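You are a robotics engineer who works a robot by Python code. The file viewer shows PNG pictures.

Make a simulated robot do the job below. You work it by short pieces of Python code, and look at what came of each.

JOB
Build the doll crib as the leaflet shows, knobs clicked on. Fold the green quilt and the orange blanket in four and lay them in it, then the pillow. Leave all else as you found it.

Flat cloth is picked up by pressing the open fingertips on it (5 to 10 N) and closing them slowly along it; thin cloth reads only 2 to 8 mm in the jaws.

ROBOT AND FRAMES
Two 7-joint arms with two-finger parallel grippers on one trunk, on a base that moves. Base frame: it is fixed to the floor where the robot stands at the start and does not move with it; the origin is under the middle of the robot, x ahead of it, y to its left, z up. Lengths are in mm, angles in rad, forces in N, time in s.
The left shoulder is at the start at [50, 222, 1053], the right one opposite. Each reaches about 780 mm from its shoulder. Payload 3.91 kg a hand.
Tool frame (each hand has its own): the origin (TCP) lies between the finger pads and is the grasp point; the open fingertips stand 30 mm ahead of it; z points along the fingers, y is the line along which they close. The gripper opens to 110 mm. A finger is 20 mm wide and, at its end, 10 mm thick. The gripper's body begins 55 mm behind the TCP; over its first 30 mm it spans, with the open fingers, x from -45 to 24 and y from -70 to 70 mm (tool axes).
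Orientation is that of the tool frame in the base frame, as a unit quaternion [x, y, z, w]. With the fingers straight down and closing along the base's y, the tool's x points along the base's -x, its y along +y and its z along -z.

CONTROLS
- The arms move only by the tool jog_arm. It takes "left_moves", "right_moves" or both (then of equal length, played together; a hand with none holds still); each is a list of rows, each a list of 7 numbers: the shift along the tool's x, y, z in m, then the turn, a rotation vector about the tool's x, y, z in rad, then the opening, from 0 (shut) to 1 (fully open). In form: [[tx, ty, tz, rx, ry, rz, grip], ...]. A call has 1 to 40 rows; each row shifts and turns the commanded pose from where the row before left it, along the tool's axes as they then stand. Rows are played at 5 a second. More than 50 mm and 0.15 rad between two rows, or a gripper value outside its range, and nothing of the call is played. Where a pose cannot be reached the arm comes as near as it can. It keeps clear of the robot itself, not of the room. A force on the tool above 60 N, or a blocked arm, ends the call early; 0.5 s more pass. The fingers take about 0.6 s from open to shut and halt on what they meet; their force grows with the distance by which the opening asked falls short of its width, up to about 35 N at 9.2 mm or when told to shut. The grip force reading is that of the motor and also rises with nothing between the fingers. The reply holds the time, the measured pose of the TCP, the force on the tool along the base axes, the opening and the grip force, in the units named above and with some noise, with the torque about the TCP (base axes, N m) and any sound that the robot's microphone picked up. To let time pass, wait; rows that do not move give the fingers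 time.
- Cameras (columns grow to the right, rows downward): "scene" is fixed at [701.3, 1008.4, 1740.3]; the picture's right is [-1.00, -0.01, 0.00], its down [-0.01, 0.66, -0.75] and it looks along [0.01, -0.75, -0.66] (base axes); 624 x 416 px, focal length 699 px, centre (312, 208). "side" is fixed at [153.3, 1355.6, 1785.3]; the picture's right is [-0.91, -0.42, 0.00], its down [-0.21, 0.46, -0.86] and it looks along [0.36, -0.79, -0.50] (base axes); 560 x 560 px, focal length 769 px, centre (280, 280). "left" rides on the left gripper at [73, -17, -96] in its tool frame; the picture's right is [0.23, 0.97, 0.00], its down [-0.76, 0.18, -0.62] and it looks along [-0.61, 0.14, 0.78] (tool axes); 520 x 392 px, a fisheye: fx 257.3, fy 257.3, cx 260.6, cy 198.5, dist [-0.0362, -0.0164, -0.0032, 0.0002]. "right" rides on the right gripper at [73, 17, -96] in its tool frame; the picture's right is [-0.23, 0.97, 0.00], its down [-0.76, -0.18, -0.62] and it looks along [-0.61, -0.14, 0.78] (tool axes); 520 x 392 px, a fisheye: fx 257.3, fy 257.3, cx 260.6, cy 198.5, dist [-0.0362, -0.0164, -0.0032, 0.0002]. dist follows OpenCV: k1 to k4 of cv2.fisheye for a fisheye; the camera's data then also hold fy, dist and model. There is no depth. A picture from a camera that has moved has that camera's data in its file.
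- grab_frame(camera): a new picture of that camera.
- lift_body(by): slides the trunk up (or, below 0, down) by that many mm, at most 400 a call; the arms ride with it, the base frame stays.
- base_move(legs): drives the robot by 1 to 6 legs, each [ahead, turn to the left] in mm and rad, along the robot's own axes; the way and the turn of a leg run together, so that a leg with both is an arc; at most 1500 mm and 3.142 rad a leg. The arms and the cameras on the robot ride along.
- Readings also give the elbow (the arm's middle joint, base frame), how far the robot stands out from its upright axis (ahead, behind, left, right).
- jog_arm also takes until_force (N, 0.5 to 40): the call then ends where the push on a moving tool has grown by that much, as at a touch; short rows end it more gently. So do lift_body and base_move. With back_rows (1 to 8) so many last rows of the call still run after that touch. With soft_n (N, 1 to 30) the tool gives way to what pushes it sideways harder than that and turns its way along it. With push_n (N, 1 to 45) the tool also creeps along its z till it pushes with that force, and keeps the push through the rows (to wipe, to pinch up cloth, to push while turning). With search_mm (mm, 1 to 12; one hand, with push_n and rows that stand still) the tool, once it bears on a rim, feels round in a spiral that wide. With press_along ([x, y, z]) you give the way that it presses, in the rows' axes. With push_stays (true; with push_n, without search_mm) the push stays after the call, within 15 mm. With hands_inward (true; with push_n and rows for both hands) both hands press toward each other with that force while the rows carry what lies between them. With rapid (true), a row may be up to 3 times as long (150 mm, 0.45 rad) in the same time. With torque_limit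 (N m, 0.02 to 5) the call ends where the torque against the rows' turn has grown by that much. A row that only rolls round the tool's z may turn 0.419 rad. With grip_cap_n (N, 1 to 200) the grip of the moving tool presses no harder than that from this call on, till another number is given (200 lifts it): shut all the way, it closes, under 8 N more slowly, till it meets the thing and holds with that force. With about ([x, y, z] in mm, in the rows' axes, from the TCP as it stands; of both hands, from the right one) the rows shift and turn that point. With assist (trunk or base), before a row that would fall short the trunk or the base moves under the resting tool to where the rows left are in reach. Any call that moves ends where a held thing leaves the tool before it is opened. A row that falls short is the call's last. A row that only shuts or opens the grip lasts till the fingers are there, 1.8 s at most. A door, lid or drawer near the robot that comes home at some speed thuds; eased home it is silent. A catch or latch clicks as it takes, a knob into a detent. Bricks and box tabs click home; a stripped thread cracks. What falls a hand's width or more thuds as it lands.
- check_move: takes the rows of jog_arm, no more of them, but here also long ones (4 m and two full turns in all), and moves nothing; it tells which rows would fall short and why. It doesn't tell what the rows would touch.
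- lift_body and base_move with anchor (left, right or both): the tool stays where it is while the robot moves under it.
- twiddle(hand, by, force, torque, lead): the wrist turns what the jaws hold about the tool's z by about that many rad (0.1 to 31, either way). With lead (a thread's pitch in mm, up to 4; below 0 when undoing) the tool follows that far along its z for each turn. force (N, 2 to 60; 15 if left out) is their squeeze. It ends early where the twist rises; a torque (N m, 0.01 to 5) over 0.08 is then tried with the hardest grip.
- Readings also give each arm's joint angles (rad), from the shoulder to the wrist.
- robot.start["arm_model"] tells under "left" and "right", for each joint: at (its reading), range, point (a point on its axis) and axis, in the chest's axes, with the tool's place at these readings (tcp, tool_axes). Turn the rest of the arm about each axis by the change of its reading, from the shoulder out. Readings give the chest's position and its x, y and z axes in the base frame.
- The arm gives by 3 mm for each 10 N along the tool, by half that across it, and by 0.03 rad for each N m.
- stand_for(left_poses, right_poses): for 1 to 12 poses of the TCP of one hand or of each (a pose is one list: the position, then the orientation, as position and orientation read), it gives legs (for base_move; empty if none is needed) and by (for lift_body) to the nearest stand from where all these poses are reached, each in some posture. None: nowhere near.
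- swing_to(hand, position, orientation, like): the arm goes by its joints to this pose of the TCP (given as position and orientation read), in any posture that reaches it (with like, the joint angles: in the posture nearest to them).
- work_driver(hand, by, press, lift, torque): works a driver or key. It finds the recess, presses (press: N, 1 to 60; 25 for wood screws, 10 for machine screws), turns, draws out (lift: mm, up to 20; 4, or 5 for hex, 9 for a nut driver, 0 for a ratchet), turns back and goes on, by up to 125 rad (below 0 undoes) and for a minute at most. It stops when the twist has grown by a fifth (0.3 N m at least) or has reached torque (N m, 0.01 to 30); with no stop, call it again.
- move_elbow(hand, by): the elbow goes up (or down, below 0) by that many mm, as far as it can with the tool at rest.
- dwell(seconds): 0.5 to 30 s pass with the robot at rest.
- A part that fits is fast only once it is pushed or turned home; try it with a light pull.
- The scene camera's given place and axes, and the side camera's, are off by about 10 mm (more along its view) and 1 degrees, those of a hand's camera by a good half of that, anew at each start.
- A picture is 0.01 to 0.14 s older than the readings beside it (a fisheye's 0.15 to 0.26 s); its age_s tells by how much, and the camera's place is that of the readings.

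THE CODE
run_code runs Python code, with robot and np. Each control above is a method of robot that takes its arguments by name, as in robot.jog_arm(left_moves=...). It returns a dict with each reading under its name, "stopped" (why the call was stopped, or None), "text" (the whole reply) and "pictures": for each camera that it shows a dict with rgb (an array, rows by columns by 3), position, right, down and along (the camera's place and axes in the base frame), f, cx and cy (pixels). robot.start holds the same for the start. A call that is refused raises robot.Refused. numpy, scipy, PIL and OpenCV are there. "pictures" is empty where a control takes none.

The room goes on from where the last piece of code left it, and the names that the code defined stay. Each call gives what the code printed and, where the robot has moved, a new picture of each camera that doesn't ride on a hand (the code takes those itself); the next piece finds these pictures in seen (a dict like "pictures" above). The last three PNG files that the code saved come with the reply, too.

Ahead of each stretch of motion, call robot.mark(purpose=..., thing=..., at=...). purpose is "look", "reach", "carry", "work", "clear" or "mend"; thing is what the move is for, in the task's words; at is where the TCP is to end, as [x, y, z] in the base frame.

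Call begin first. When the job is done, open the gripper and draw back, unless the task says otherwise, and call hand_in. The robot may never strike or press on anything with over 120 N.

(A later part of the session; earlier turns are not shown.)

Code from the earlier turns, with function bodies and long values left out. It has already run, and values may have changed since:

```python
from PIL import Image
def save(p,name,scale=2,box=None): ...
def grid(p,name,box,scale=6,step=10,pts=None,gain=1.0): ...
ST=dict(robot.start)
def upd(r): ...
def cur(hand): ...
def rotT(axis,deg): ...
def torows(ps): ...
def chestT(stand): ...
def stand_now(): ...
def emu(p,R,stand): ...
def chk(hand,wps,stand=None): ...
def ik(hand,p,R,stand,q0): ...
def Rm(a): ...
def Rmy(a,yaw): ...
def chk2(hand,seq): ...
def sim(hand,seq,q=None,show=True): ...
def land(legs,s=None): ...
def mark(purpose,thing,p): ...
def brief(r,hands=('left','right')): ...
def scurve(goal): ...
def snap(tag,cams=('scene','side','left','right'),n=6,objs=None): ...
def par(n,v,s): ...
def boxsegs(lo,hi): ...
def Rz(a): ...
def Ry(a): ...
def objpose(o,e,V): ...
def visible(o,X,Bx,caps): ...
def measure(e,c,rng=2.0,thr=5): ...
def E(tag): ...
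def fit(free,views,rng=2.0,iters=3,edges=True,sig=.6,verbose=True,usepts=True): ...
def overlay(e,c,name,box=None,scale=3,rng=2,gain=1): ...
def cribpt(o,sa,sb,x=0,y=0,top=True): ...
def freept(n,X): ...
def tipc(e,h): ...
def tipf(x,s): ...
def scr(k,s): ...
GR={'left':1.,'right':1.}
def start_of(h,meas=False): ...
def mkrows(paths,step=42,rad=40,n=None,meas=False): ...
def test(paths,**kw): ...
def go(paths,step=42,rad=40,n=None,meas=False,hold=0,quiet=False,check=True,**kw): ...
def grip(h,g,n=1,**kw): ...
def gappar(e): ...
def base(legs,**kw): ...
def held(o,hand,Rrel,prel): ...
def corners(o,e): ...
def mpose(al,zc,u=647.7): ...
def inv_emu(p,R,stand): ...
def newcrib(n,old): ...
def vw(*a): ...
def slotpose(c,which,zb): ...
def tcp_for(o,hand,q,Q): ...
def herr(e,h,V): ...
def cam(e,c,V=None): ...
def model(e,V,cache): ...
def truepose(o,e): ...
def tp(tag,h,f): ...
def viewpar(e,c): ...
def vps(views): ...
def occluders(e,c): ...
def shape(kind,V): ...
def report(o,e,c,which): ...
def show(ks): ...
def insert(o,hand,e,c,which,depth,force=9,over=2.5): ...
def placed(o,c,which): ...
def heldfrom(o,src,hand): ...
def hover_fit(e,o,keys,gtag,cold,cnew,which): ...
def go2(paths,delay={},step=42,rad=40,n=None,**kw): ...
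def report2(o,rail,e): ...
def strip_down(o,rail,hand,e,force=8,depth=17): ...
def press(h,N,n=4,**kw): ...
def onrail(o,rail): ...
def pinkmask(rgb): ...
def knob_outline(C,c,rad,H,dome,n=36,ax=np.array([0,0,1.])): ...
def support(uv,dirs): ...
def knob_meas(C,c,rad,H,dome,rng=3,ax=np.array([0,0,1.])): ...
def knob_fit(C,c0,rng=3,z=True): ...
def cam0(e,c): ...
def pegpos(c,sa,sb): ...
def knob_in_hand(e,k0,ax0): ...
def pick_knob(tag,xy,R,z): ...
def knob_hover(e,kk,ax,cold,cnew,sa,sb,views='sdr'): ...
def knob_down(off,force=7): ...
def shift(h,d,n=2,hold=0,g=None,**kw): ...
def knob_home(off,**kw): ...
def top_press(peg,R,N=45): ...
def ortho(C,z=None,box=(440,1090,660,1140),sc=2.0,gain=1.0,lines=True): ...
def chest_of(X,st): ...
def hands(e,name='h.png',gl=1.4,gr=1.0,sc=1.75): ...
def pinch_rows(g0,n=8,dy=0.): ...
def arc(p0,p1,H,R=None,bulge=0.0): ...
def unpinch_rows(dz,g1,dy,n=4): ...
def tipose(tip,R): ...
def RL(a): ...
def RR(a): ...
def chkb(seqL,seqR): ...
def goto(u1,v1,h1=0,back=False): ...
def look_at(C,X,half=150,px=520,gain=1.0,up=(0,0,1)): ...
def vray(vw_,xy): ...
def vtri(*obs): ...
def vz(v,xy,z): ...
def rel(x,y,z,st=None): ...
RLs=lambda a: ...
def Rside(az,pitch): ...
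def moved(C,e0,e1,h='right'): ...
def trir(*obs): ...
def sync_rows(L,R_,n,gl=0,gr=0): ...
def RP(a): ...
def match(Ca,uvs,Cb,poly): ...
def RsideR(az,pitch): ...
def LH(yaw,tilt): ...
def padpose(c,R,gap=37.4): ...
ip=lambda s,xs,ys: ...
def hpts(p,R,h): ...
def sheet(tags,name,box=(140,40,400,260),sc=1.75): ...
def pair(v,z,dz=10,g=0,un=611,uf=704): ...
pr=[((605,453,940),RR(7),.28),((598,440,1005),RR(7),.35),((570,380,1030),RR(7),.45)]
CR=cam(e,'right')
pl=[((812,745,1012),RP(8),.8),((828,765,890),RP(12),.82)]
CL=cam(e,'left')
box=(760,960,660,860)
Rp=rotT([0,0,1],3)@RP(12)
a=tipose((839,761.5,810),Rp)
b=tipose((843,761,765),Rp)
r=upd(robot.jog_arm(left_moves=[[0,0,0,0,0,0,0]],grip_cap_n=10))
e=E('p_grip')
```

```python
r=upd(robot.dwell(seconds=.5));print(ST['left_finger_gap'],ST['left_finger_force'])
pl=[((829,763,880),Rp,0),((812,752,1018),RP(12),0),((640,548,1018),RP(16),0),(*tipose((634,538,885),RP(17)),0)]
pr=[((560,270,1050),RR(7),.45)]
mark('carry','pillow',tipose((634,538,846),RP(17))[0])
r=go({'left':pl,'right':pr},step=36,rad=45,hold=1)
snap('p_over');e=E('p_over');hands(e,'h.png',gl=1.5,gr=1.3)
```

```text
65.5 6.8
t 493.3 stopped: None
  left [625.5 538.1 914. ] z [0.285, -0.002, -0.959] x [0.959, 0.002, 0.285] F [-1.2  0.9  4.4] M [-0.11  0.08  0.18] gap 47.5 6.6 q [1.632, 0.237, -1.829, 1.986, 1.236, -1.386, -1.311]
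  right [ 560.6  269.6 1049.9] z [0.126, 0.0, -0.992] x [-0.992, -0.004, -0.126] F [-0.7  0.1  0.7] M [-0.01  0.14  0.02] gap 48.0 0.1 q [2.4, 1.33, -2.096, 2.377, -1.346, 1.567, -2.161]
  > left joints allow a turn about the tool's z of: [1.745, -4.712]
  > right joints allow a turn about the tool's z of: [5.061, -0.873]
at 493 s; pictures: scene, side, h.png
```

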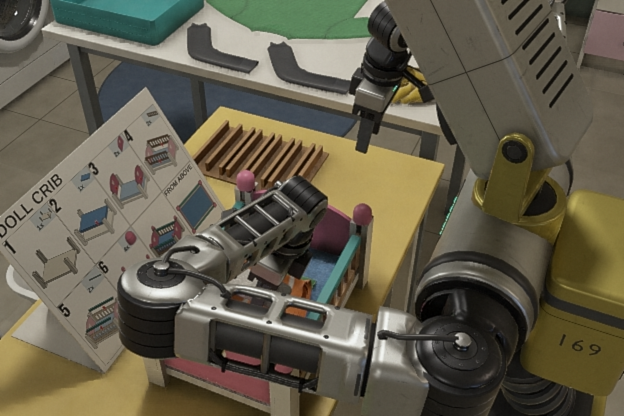

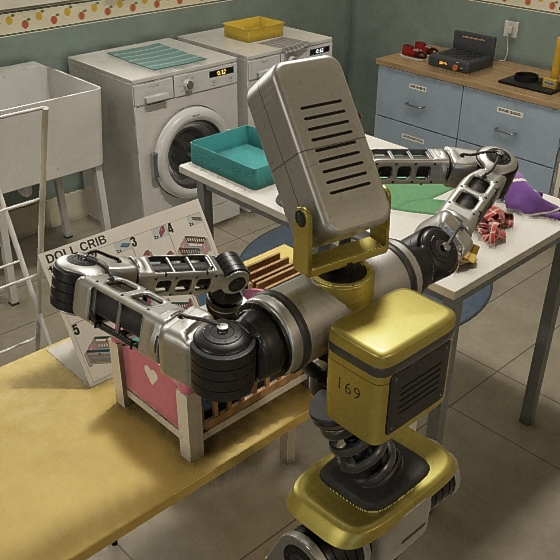

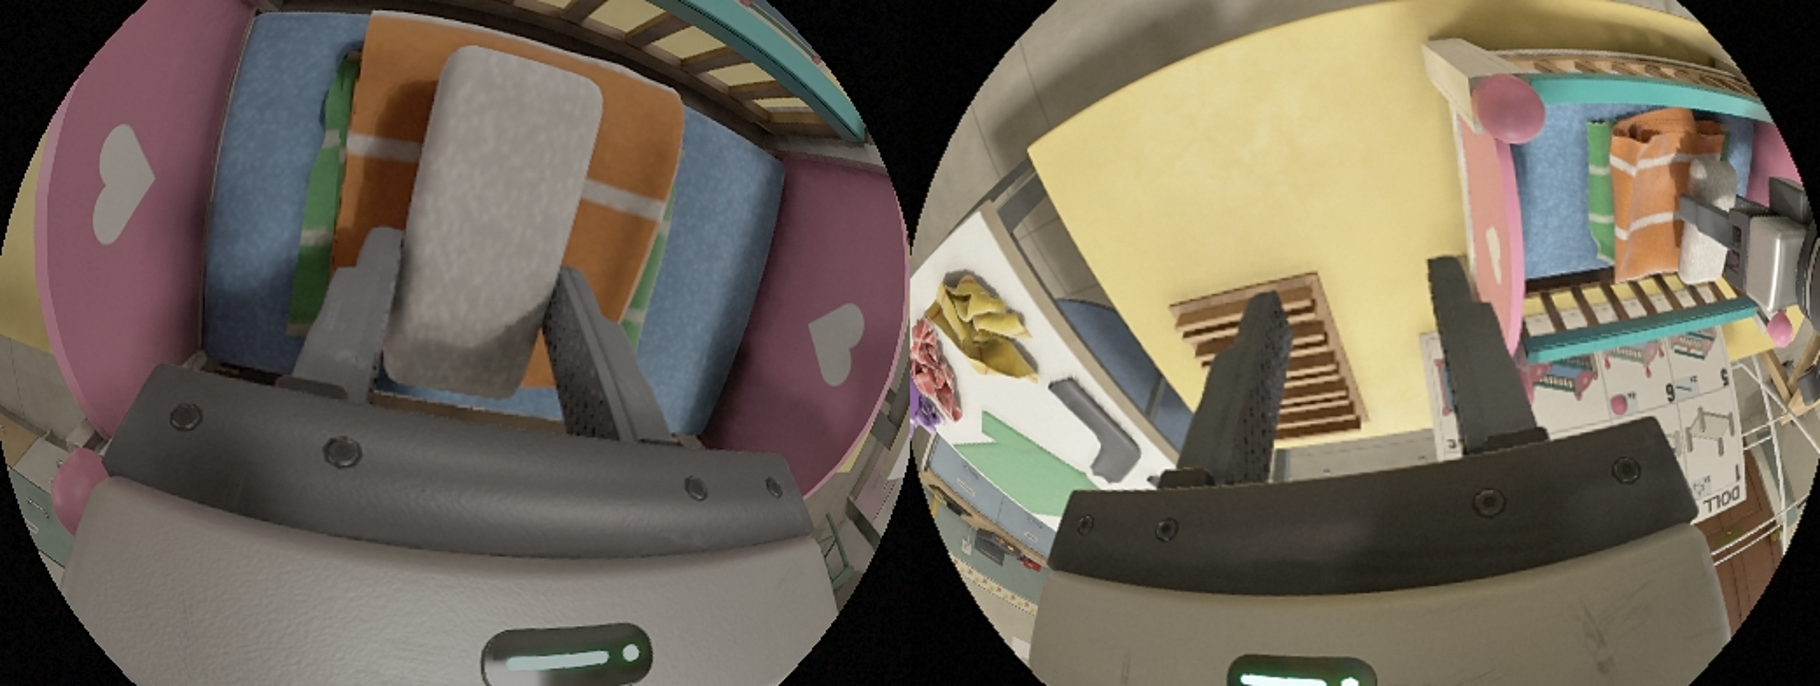

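```python
b=tipose((634,536,848),RP(17))
r=go({'left':[(*b,0)]},n=5,hold=1)
mark('clear','pillow',b[0])
r=upd(robot.jog_arm(left_moves=[[0,0,0,0,0,0,.6],[0,0,0,0,0,0,.79],[0,0,0,0,0,0,.79]]));GR['left']=.79;brief(r,['left'])
snap('p_rel',cams=('left','right'));e=E('p_rel');hands(e,'h.png',gl=1.5,gr=1.3)
```

```text
t 494.6 stopped: None
  left [625.4 536.5 878.3] z [0.294, 0.001, -0.956] x [0.956, 0.002, 0.294] F [-1.1  2.9  6.4] M [ 0.07 -0.02  0.03] gap 47.5 7.6 q [1.564, 0.211, -1.892, 1.95, 1.141, -1.349, -1.285]
  > left joints allow a turn about the tool's z of: [1.745, -4.887]
t 495.9 stopped: None
  left [625.4 536.3 876.9] z [0.292, 0.001, -0.956] x [0.956, 0.0, 0.292] F [-2.   1.5  3.5] M [-0.08 -0.09  0.11] gap 86.6 0.1 q [1.562, 0.211, -1.894, 1.948, 1.141, -1.347, -1.286]
  > left joints allow a turn about the tool's z of: [1.745, -4.887]
at 496 s; pictures: scene, side, h.png
```

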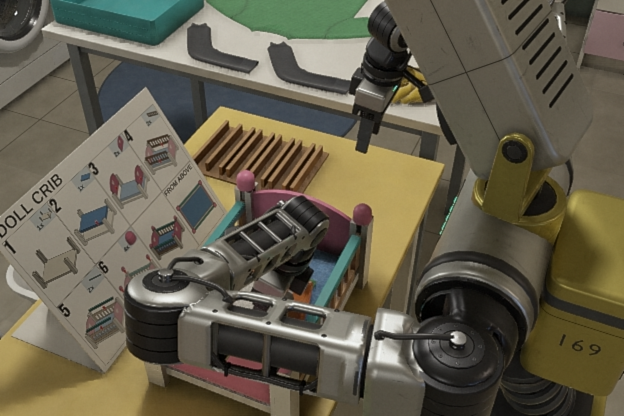

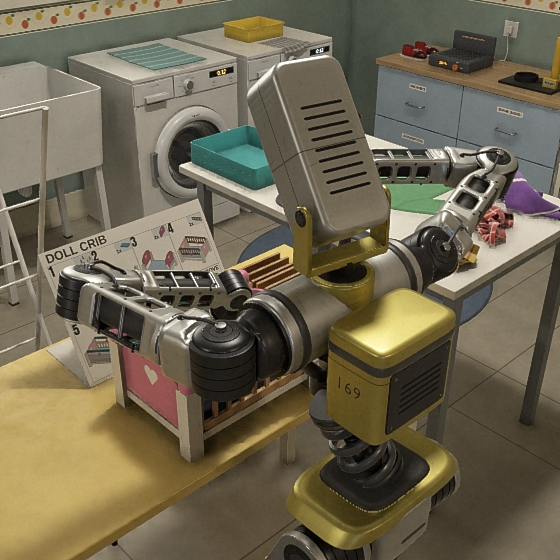

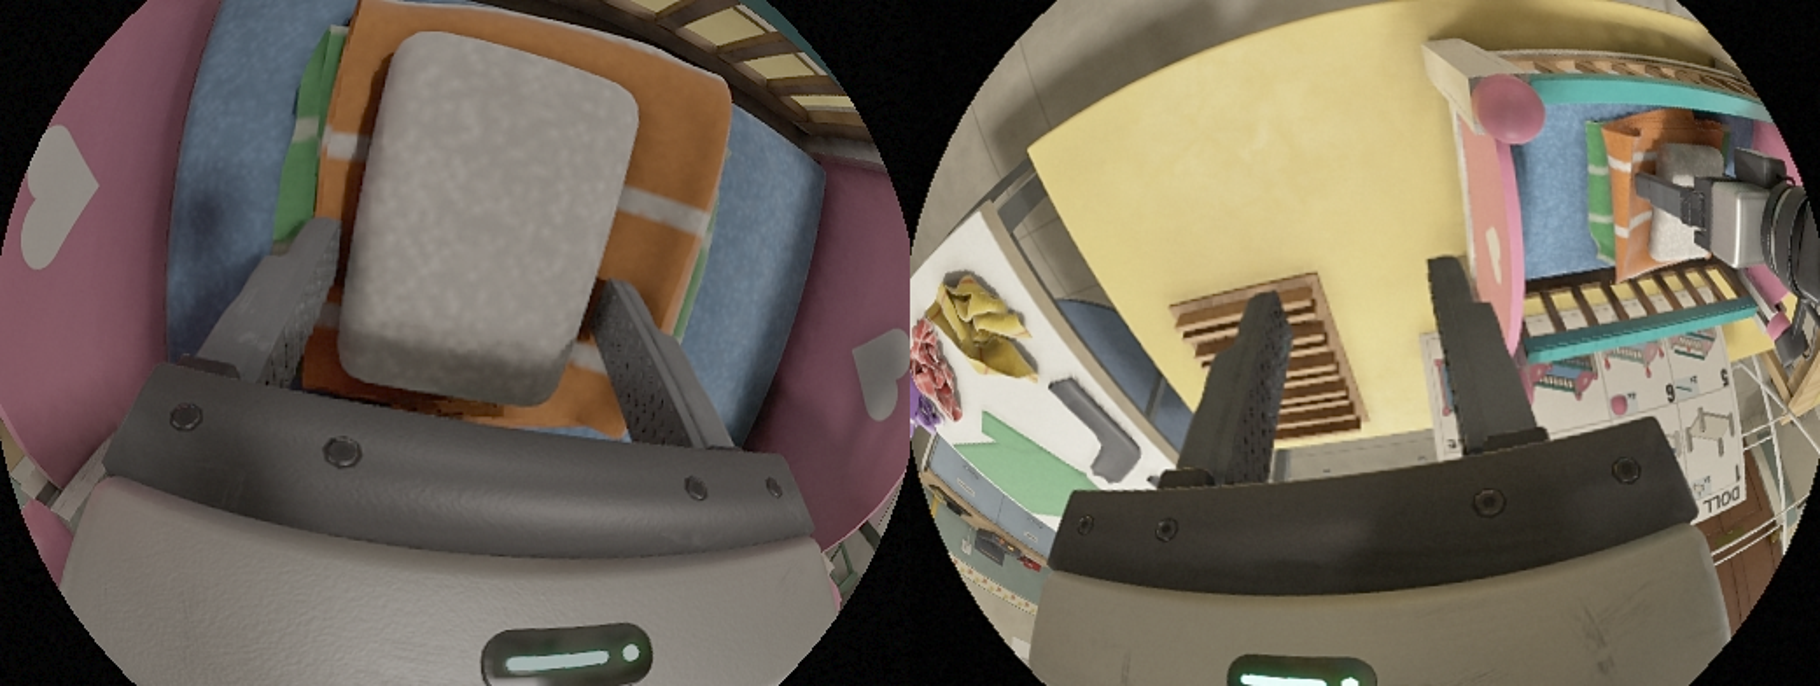

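```python
pl=[((617,537,930),RP(17),.79),((615,560,1040),RP(12),.79),((670,790,1110),RP(4),.79)]
mark('clear','pillow',pl[-1][0])
r=go({'left':pl},step=42,rad=45,hold=1)
r=upd(robot.dwell(seconds=1.5))
snap('final');e=E('final');hands(e,'h.png',gl=1.5,gr=1.2)
grid(e['pics']['scene'],'a.png',(120,150,390,416),scale=3.6,step=0,gain=1.3)
CL=cam(e,'left');CR=cam(e,'right')
a,_=look_at(CL,(648,520,850),half=190,px=800,gain=1.5);b,_=look_at(CR,(648,520,850),half=170,px=800,gain=1.2)
Image.fromarray(np.concatenate([a,b],1)).save('b.png')
```

```text
t 498.5 stopped: None
  left [ 670.3  790.1 1110.3] z [0.067, -0.001, -0.998] x [0.998, 0.0, 0.067] F [ 0.4 -0.   1. ] M [ 0.01 -0.1   0.03] gap 86.6 0.0 q [1.916, 0.995, -1.508, 1.89, 1.812, -1.801, -2.194]
  > left joints allow a turn about the tool's z of: [0.698, -5.236]
at 500 s; pictures: scene, side, h.png, a.png, b.png
```

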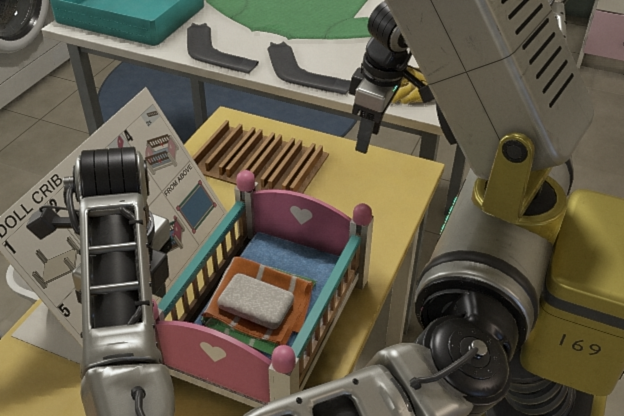

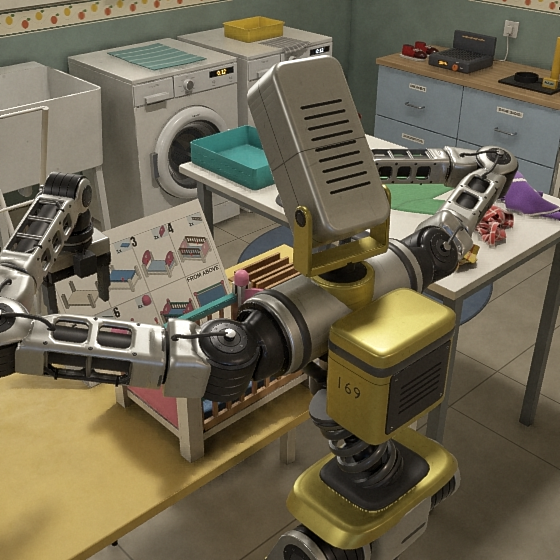

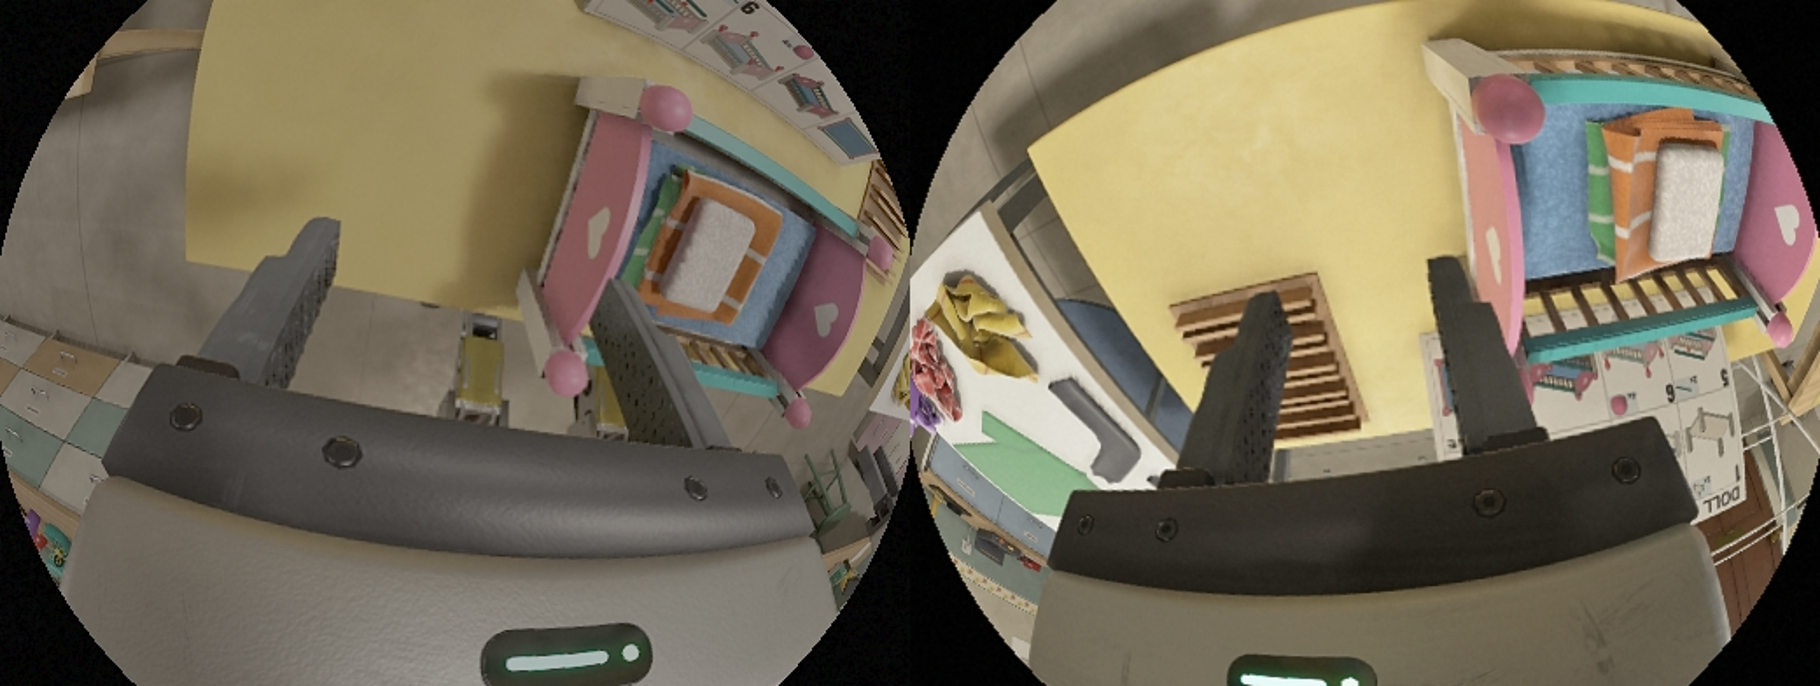

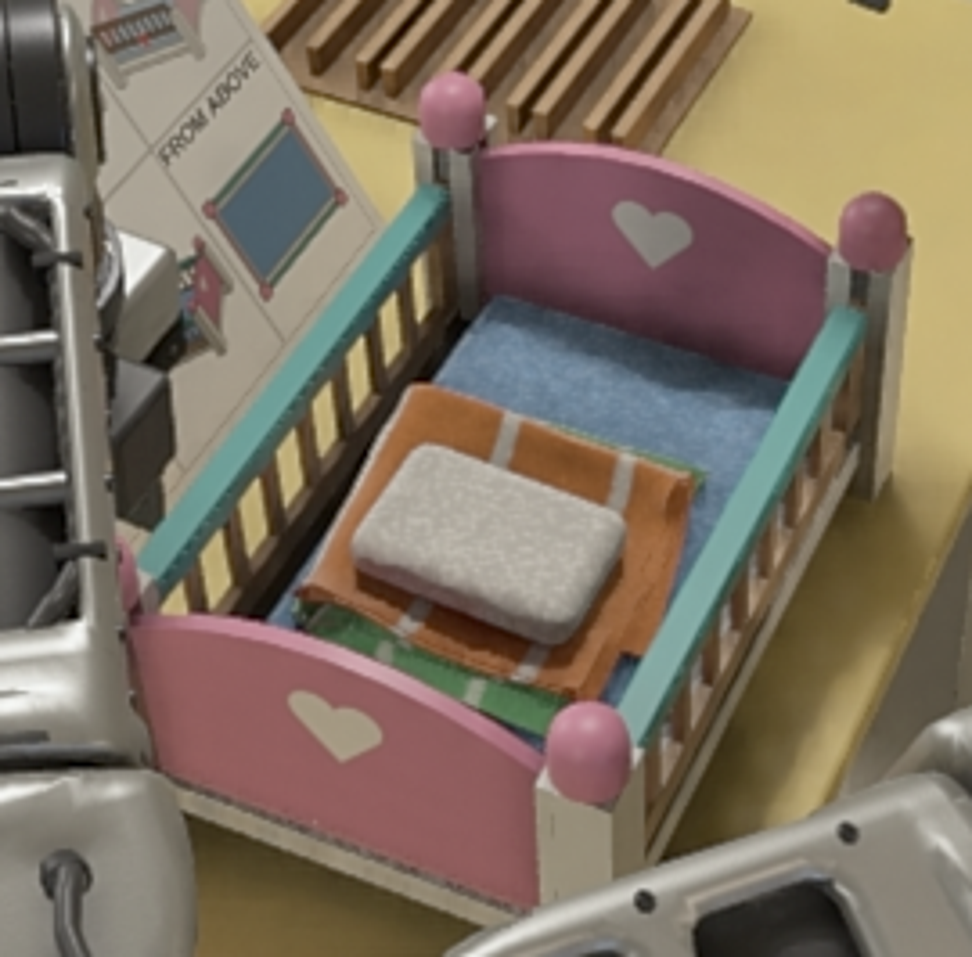

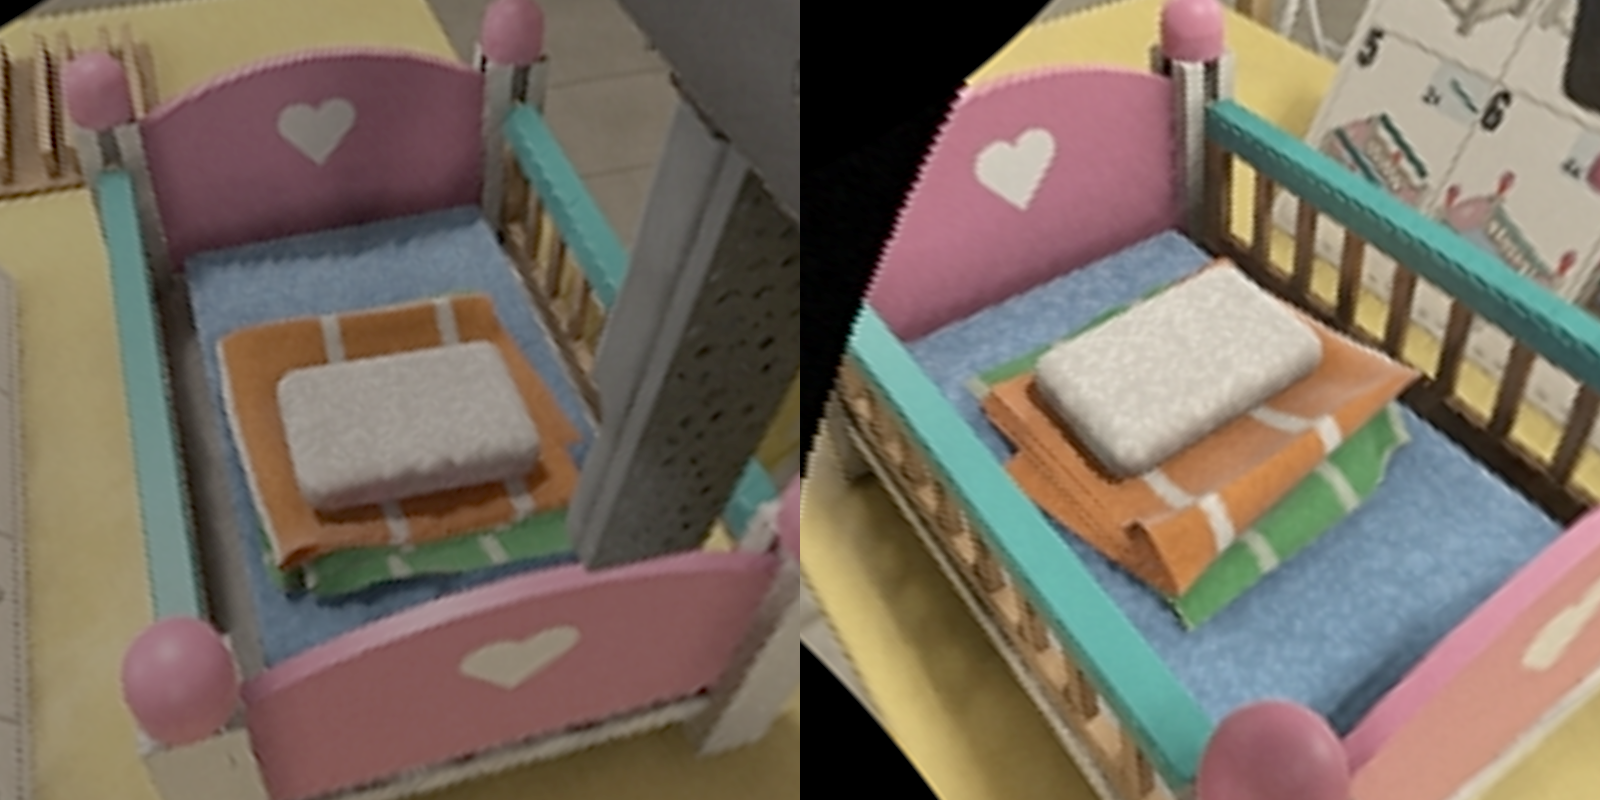

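```python
s=robot.start['pictures'];f=E('final')['pics']
a=np.concatenate([s['scene']['rgb'],f['scene']['rgb']],1);Image.fromarray(a).resize((int(a.shape[1]*1.45),int(a.shape[0]*1.45)),Image.LANCZOS).save('a.png')
a=np.concatenate([s['side']['rgb'],f['side']['rgb']],1);Image.fromarray(a).resize((int(a.shape[1]*1.6),int(a.shape[0]*1.6)),Image.LANCZOS).save('b.png')
```

```text
at 500 s; pictures: a.png, b.png
```

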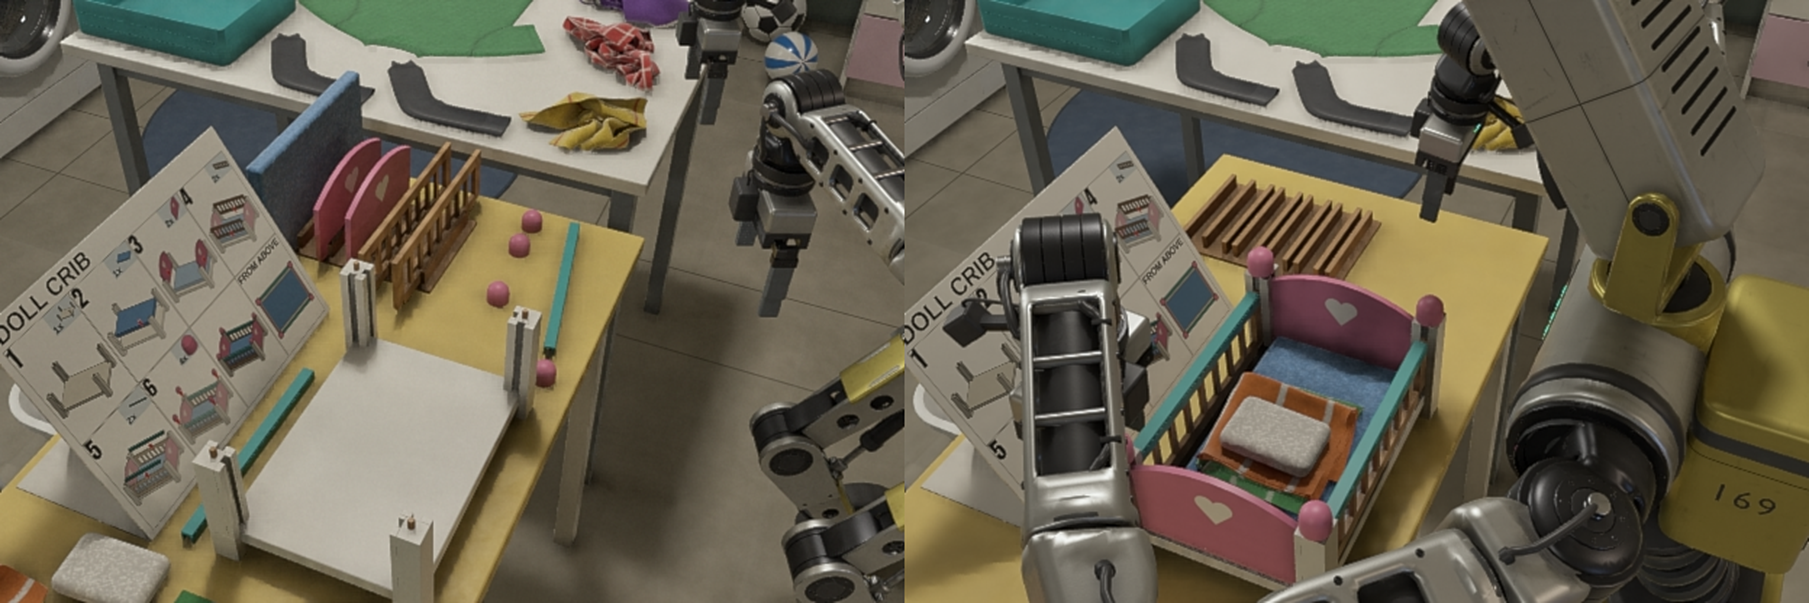

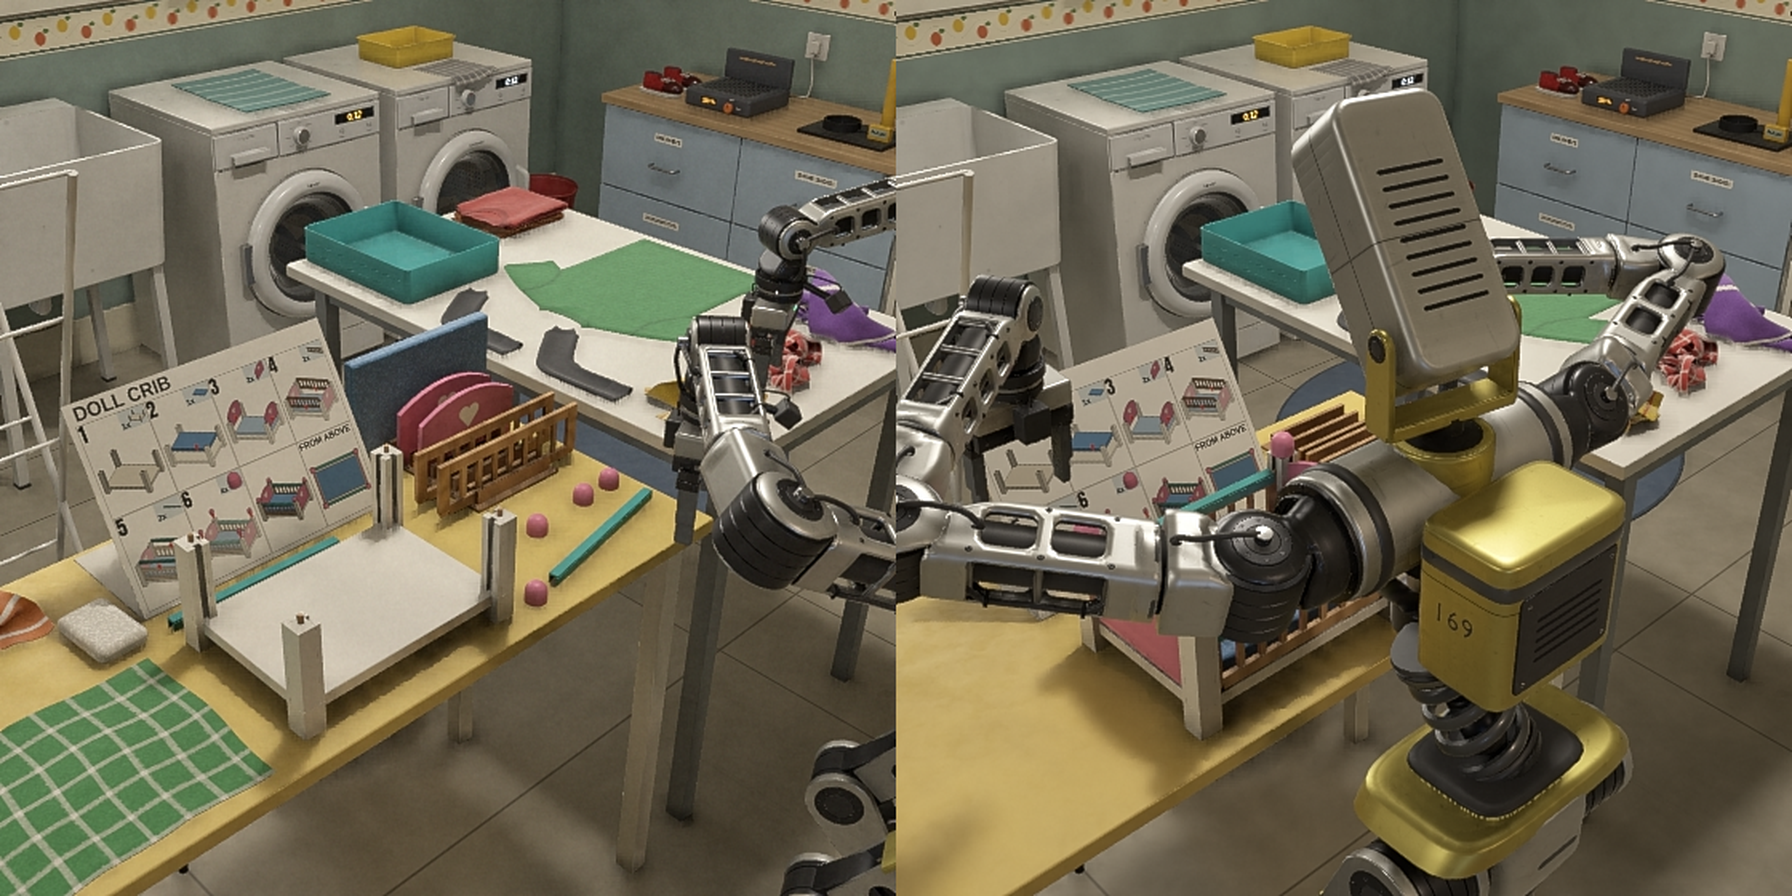

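Request:
hand_in()

```text
Handed in.
```

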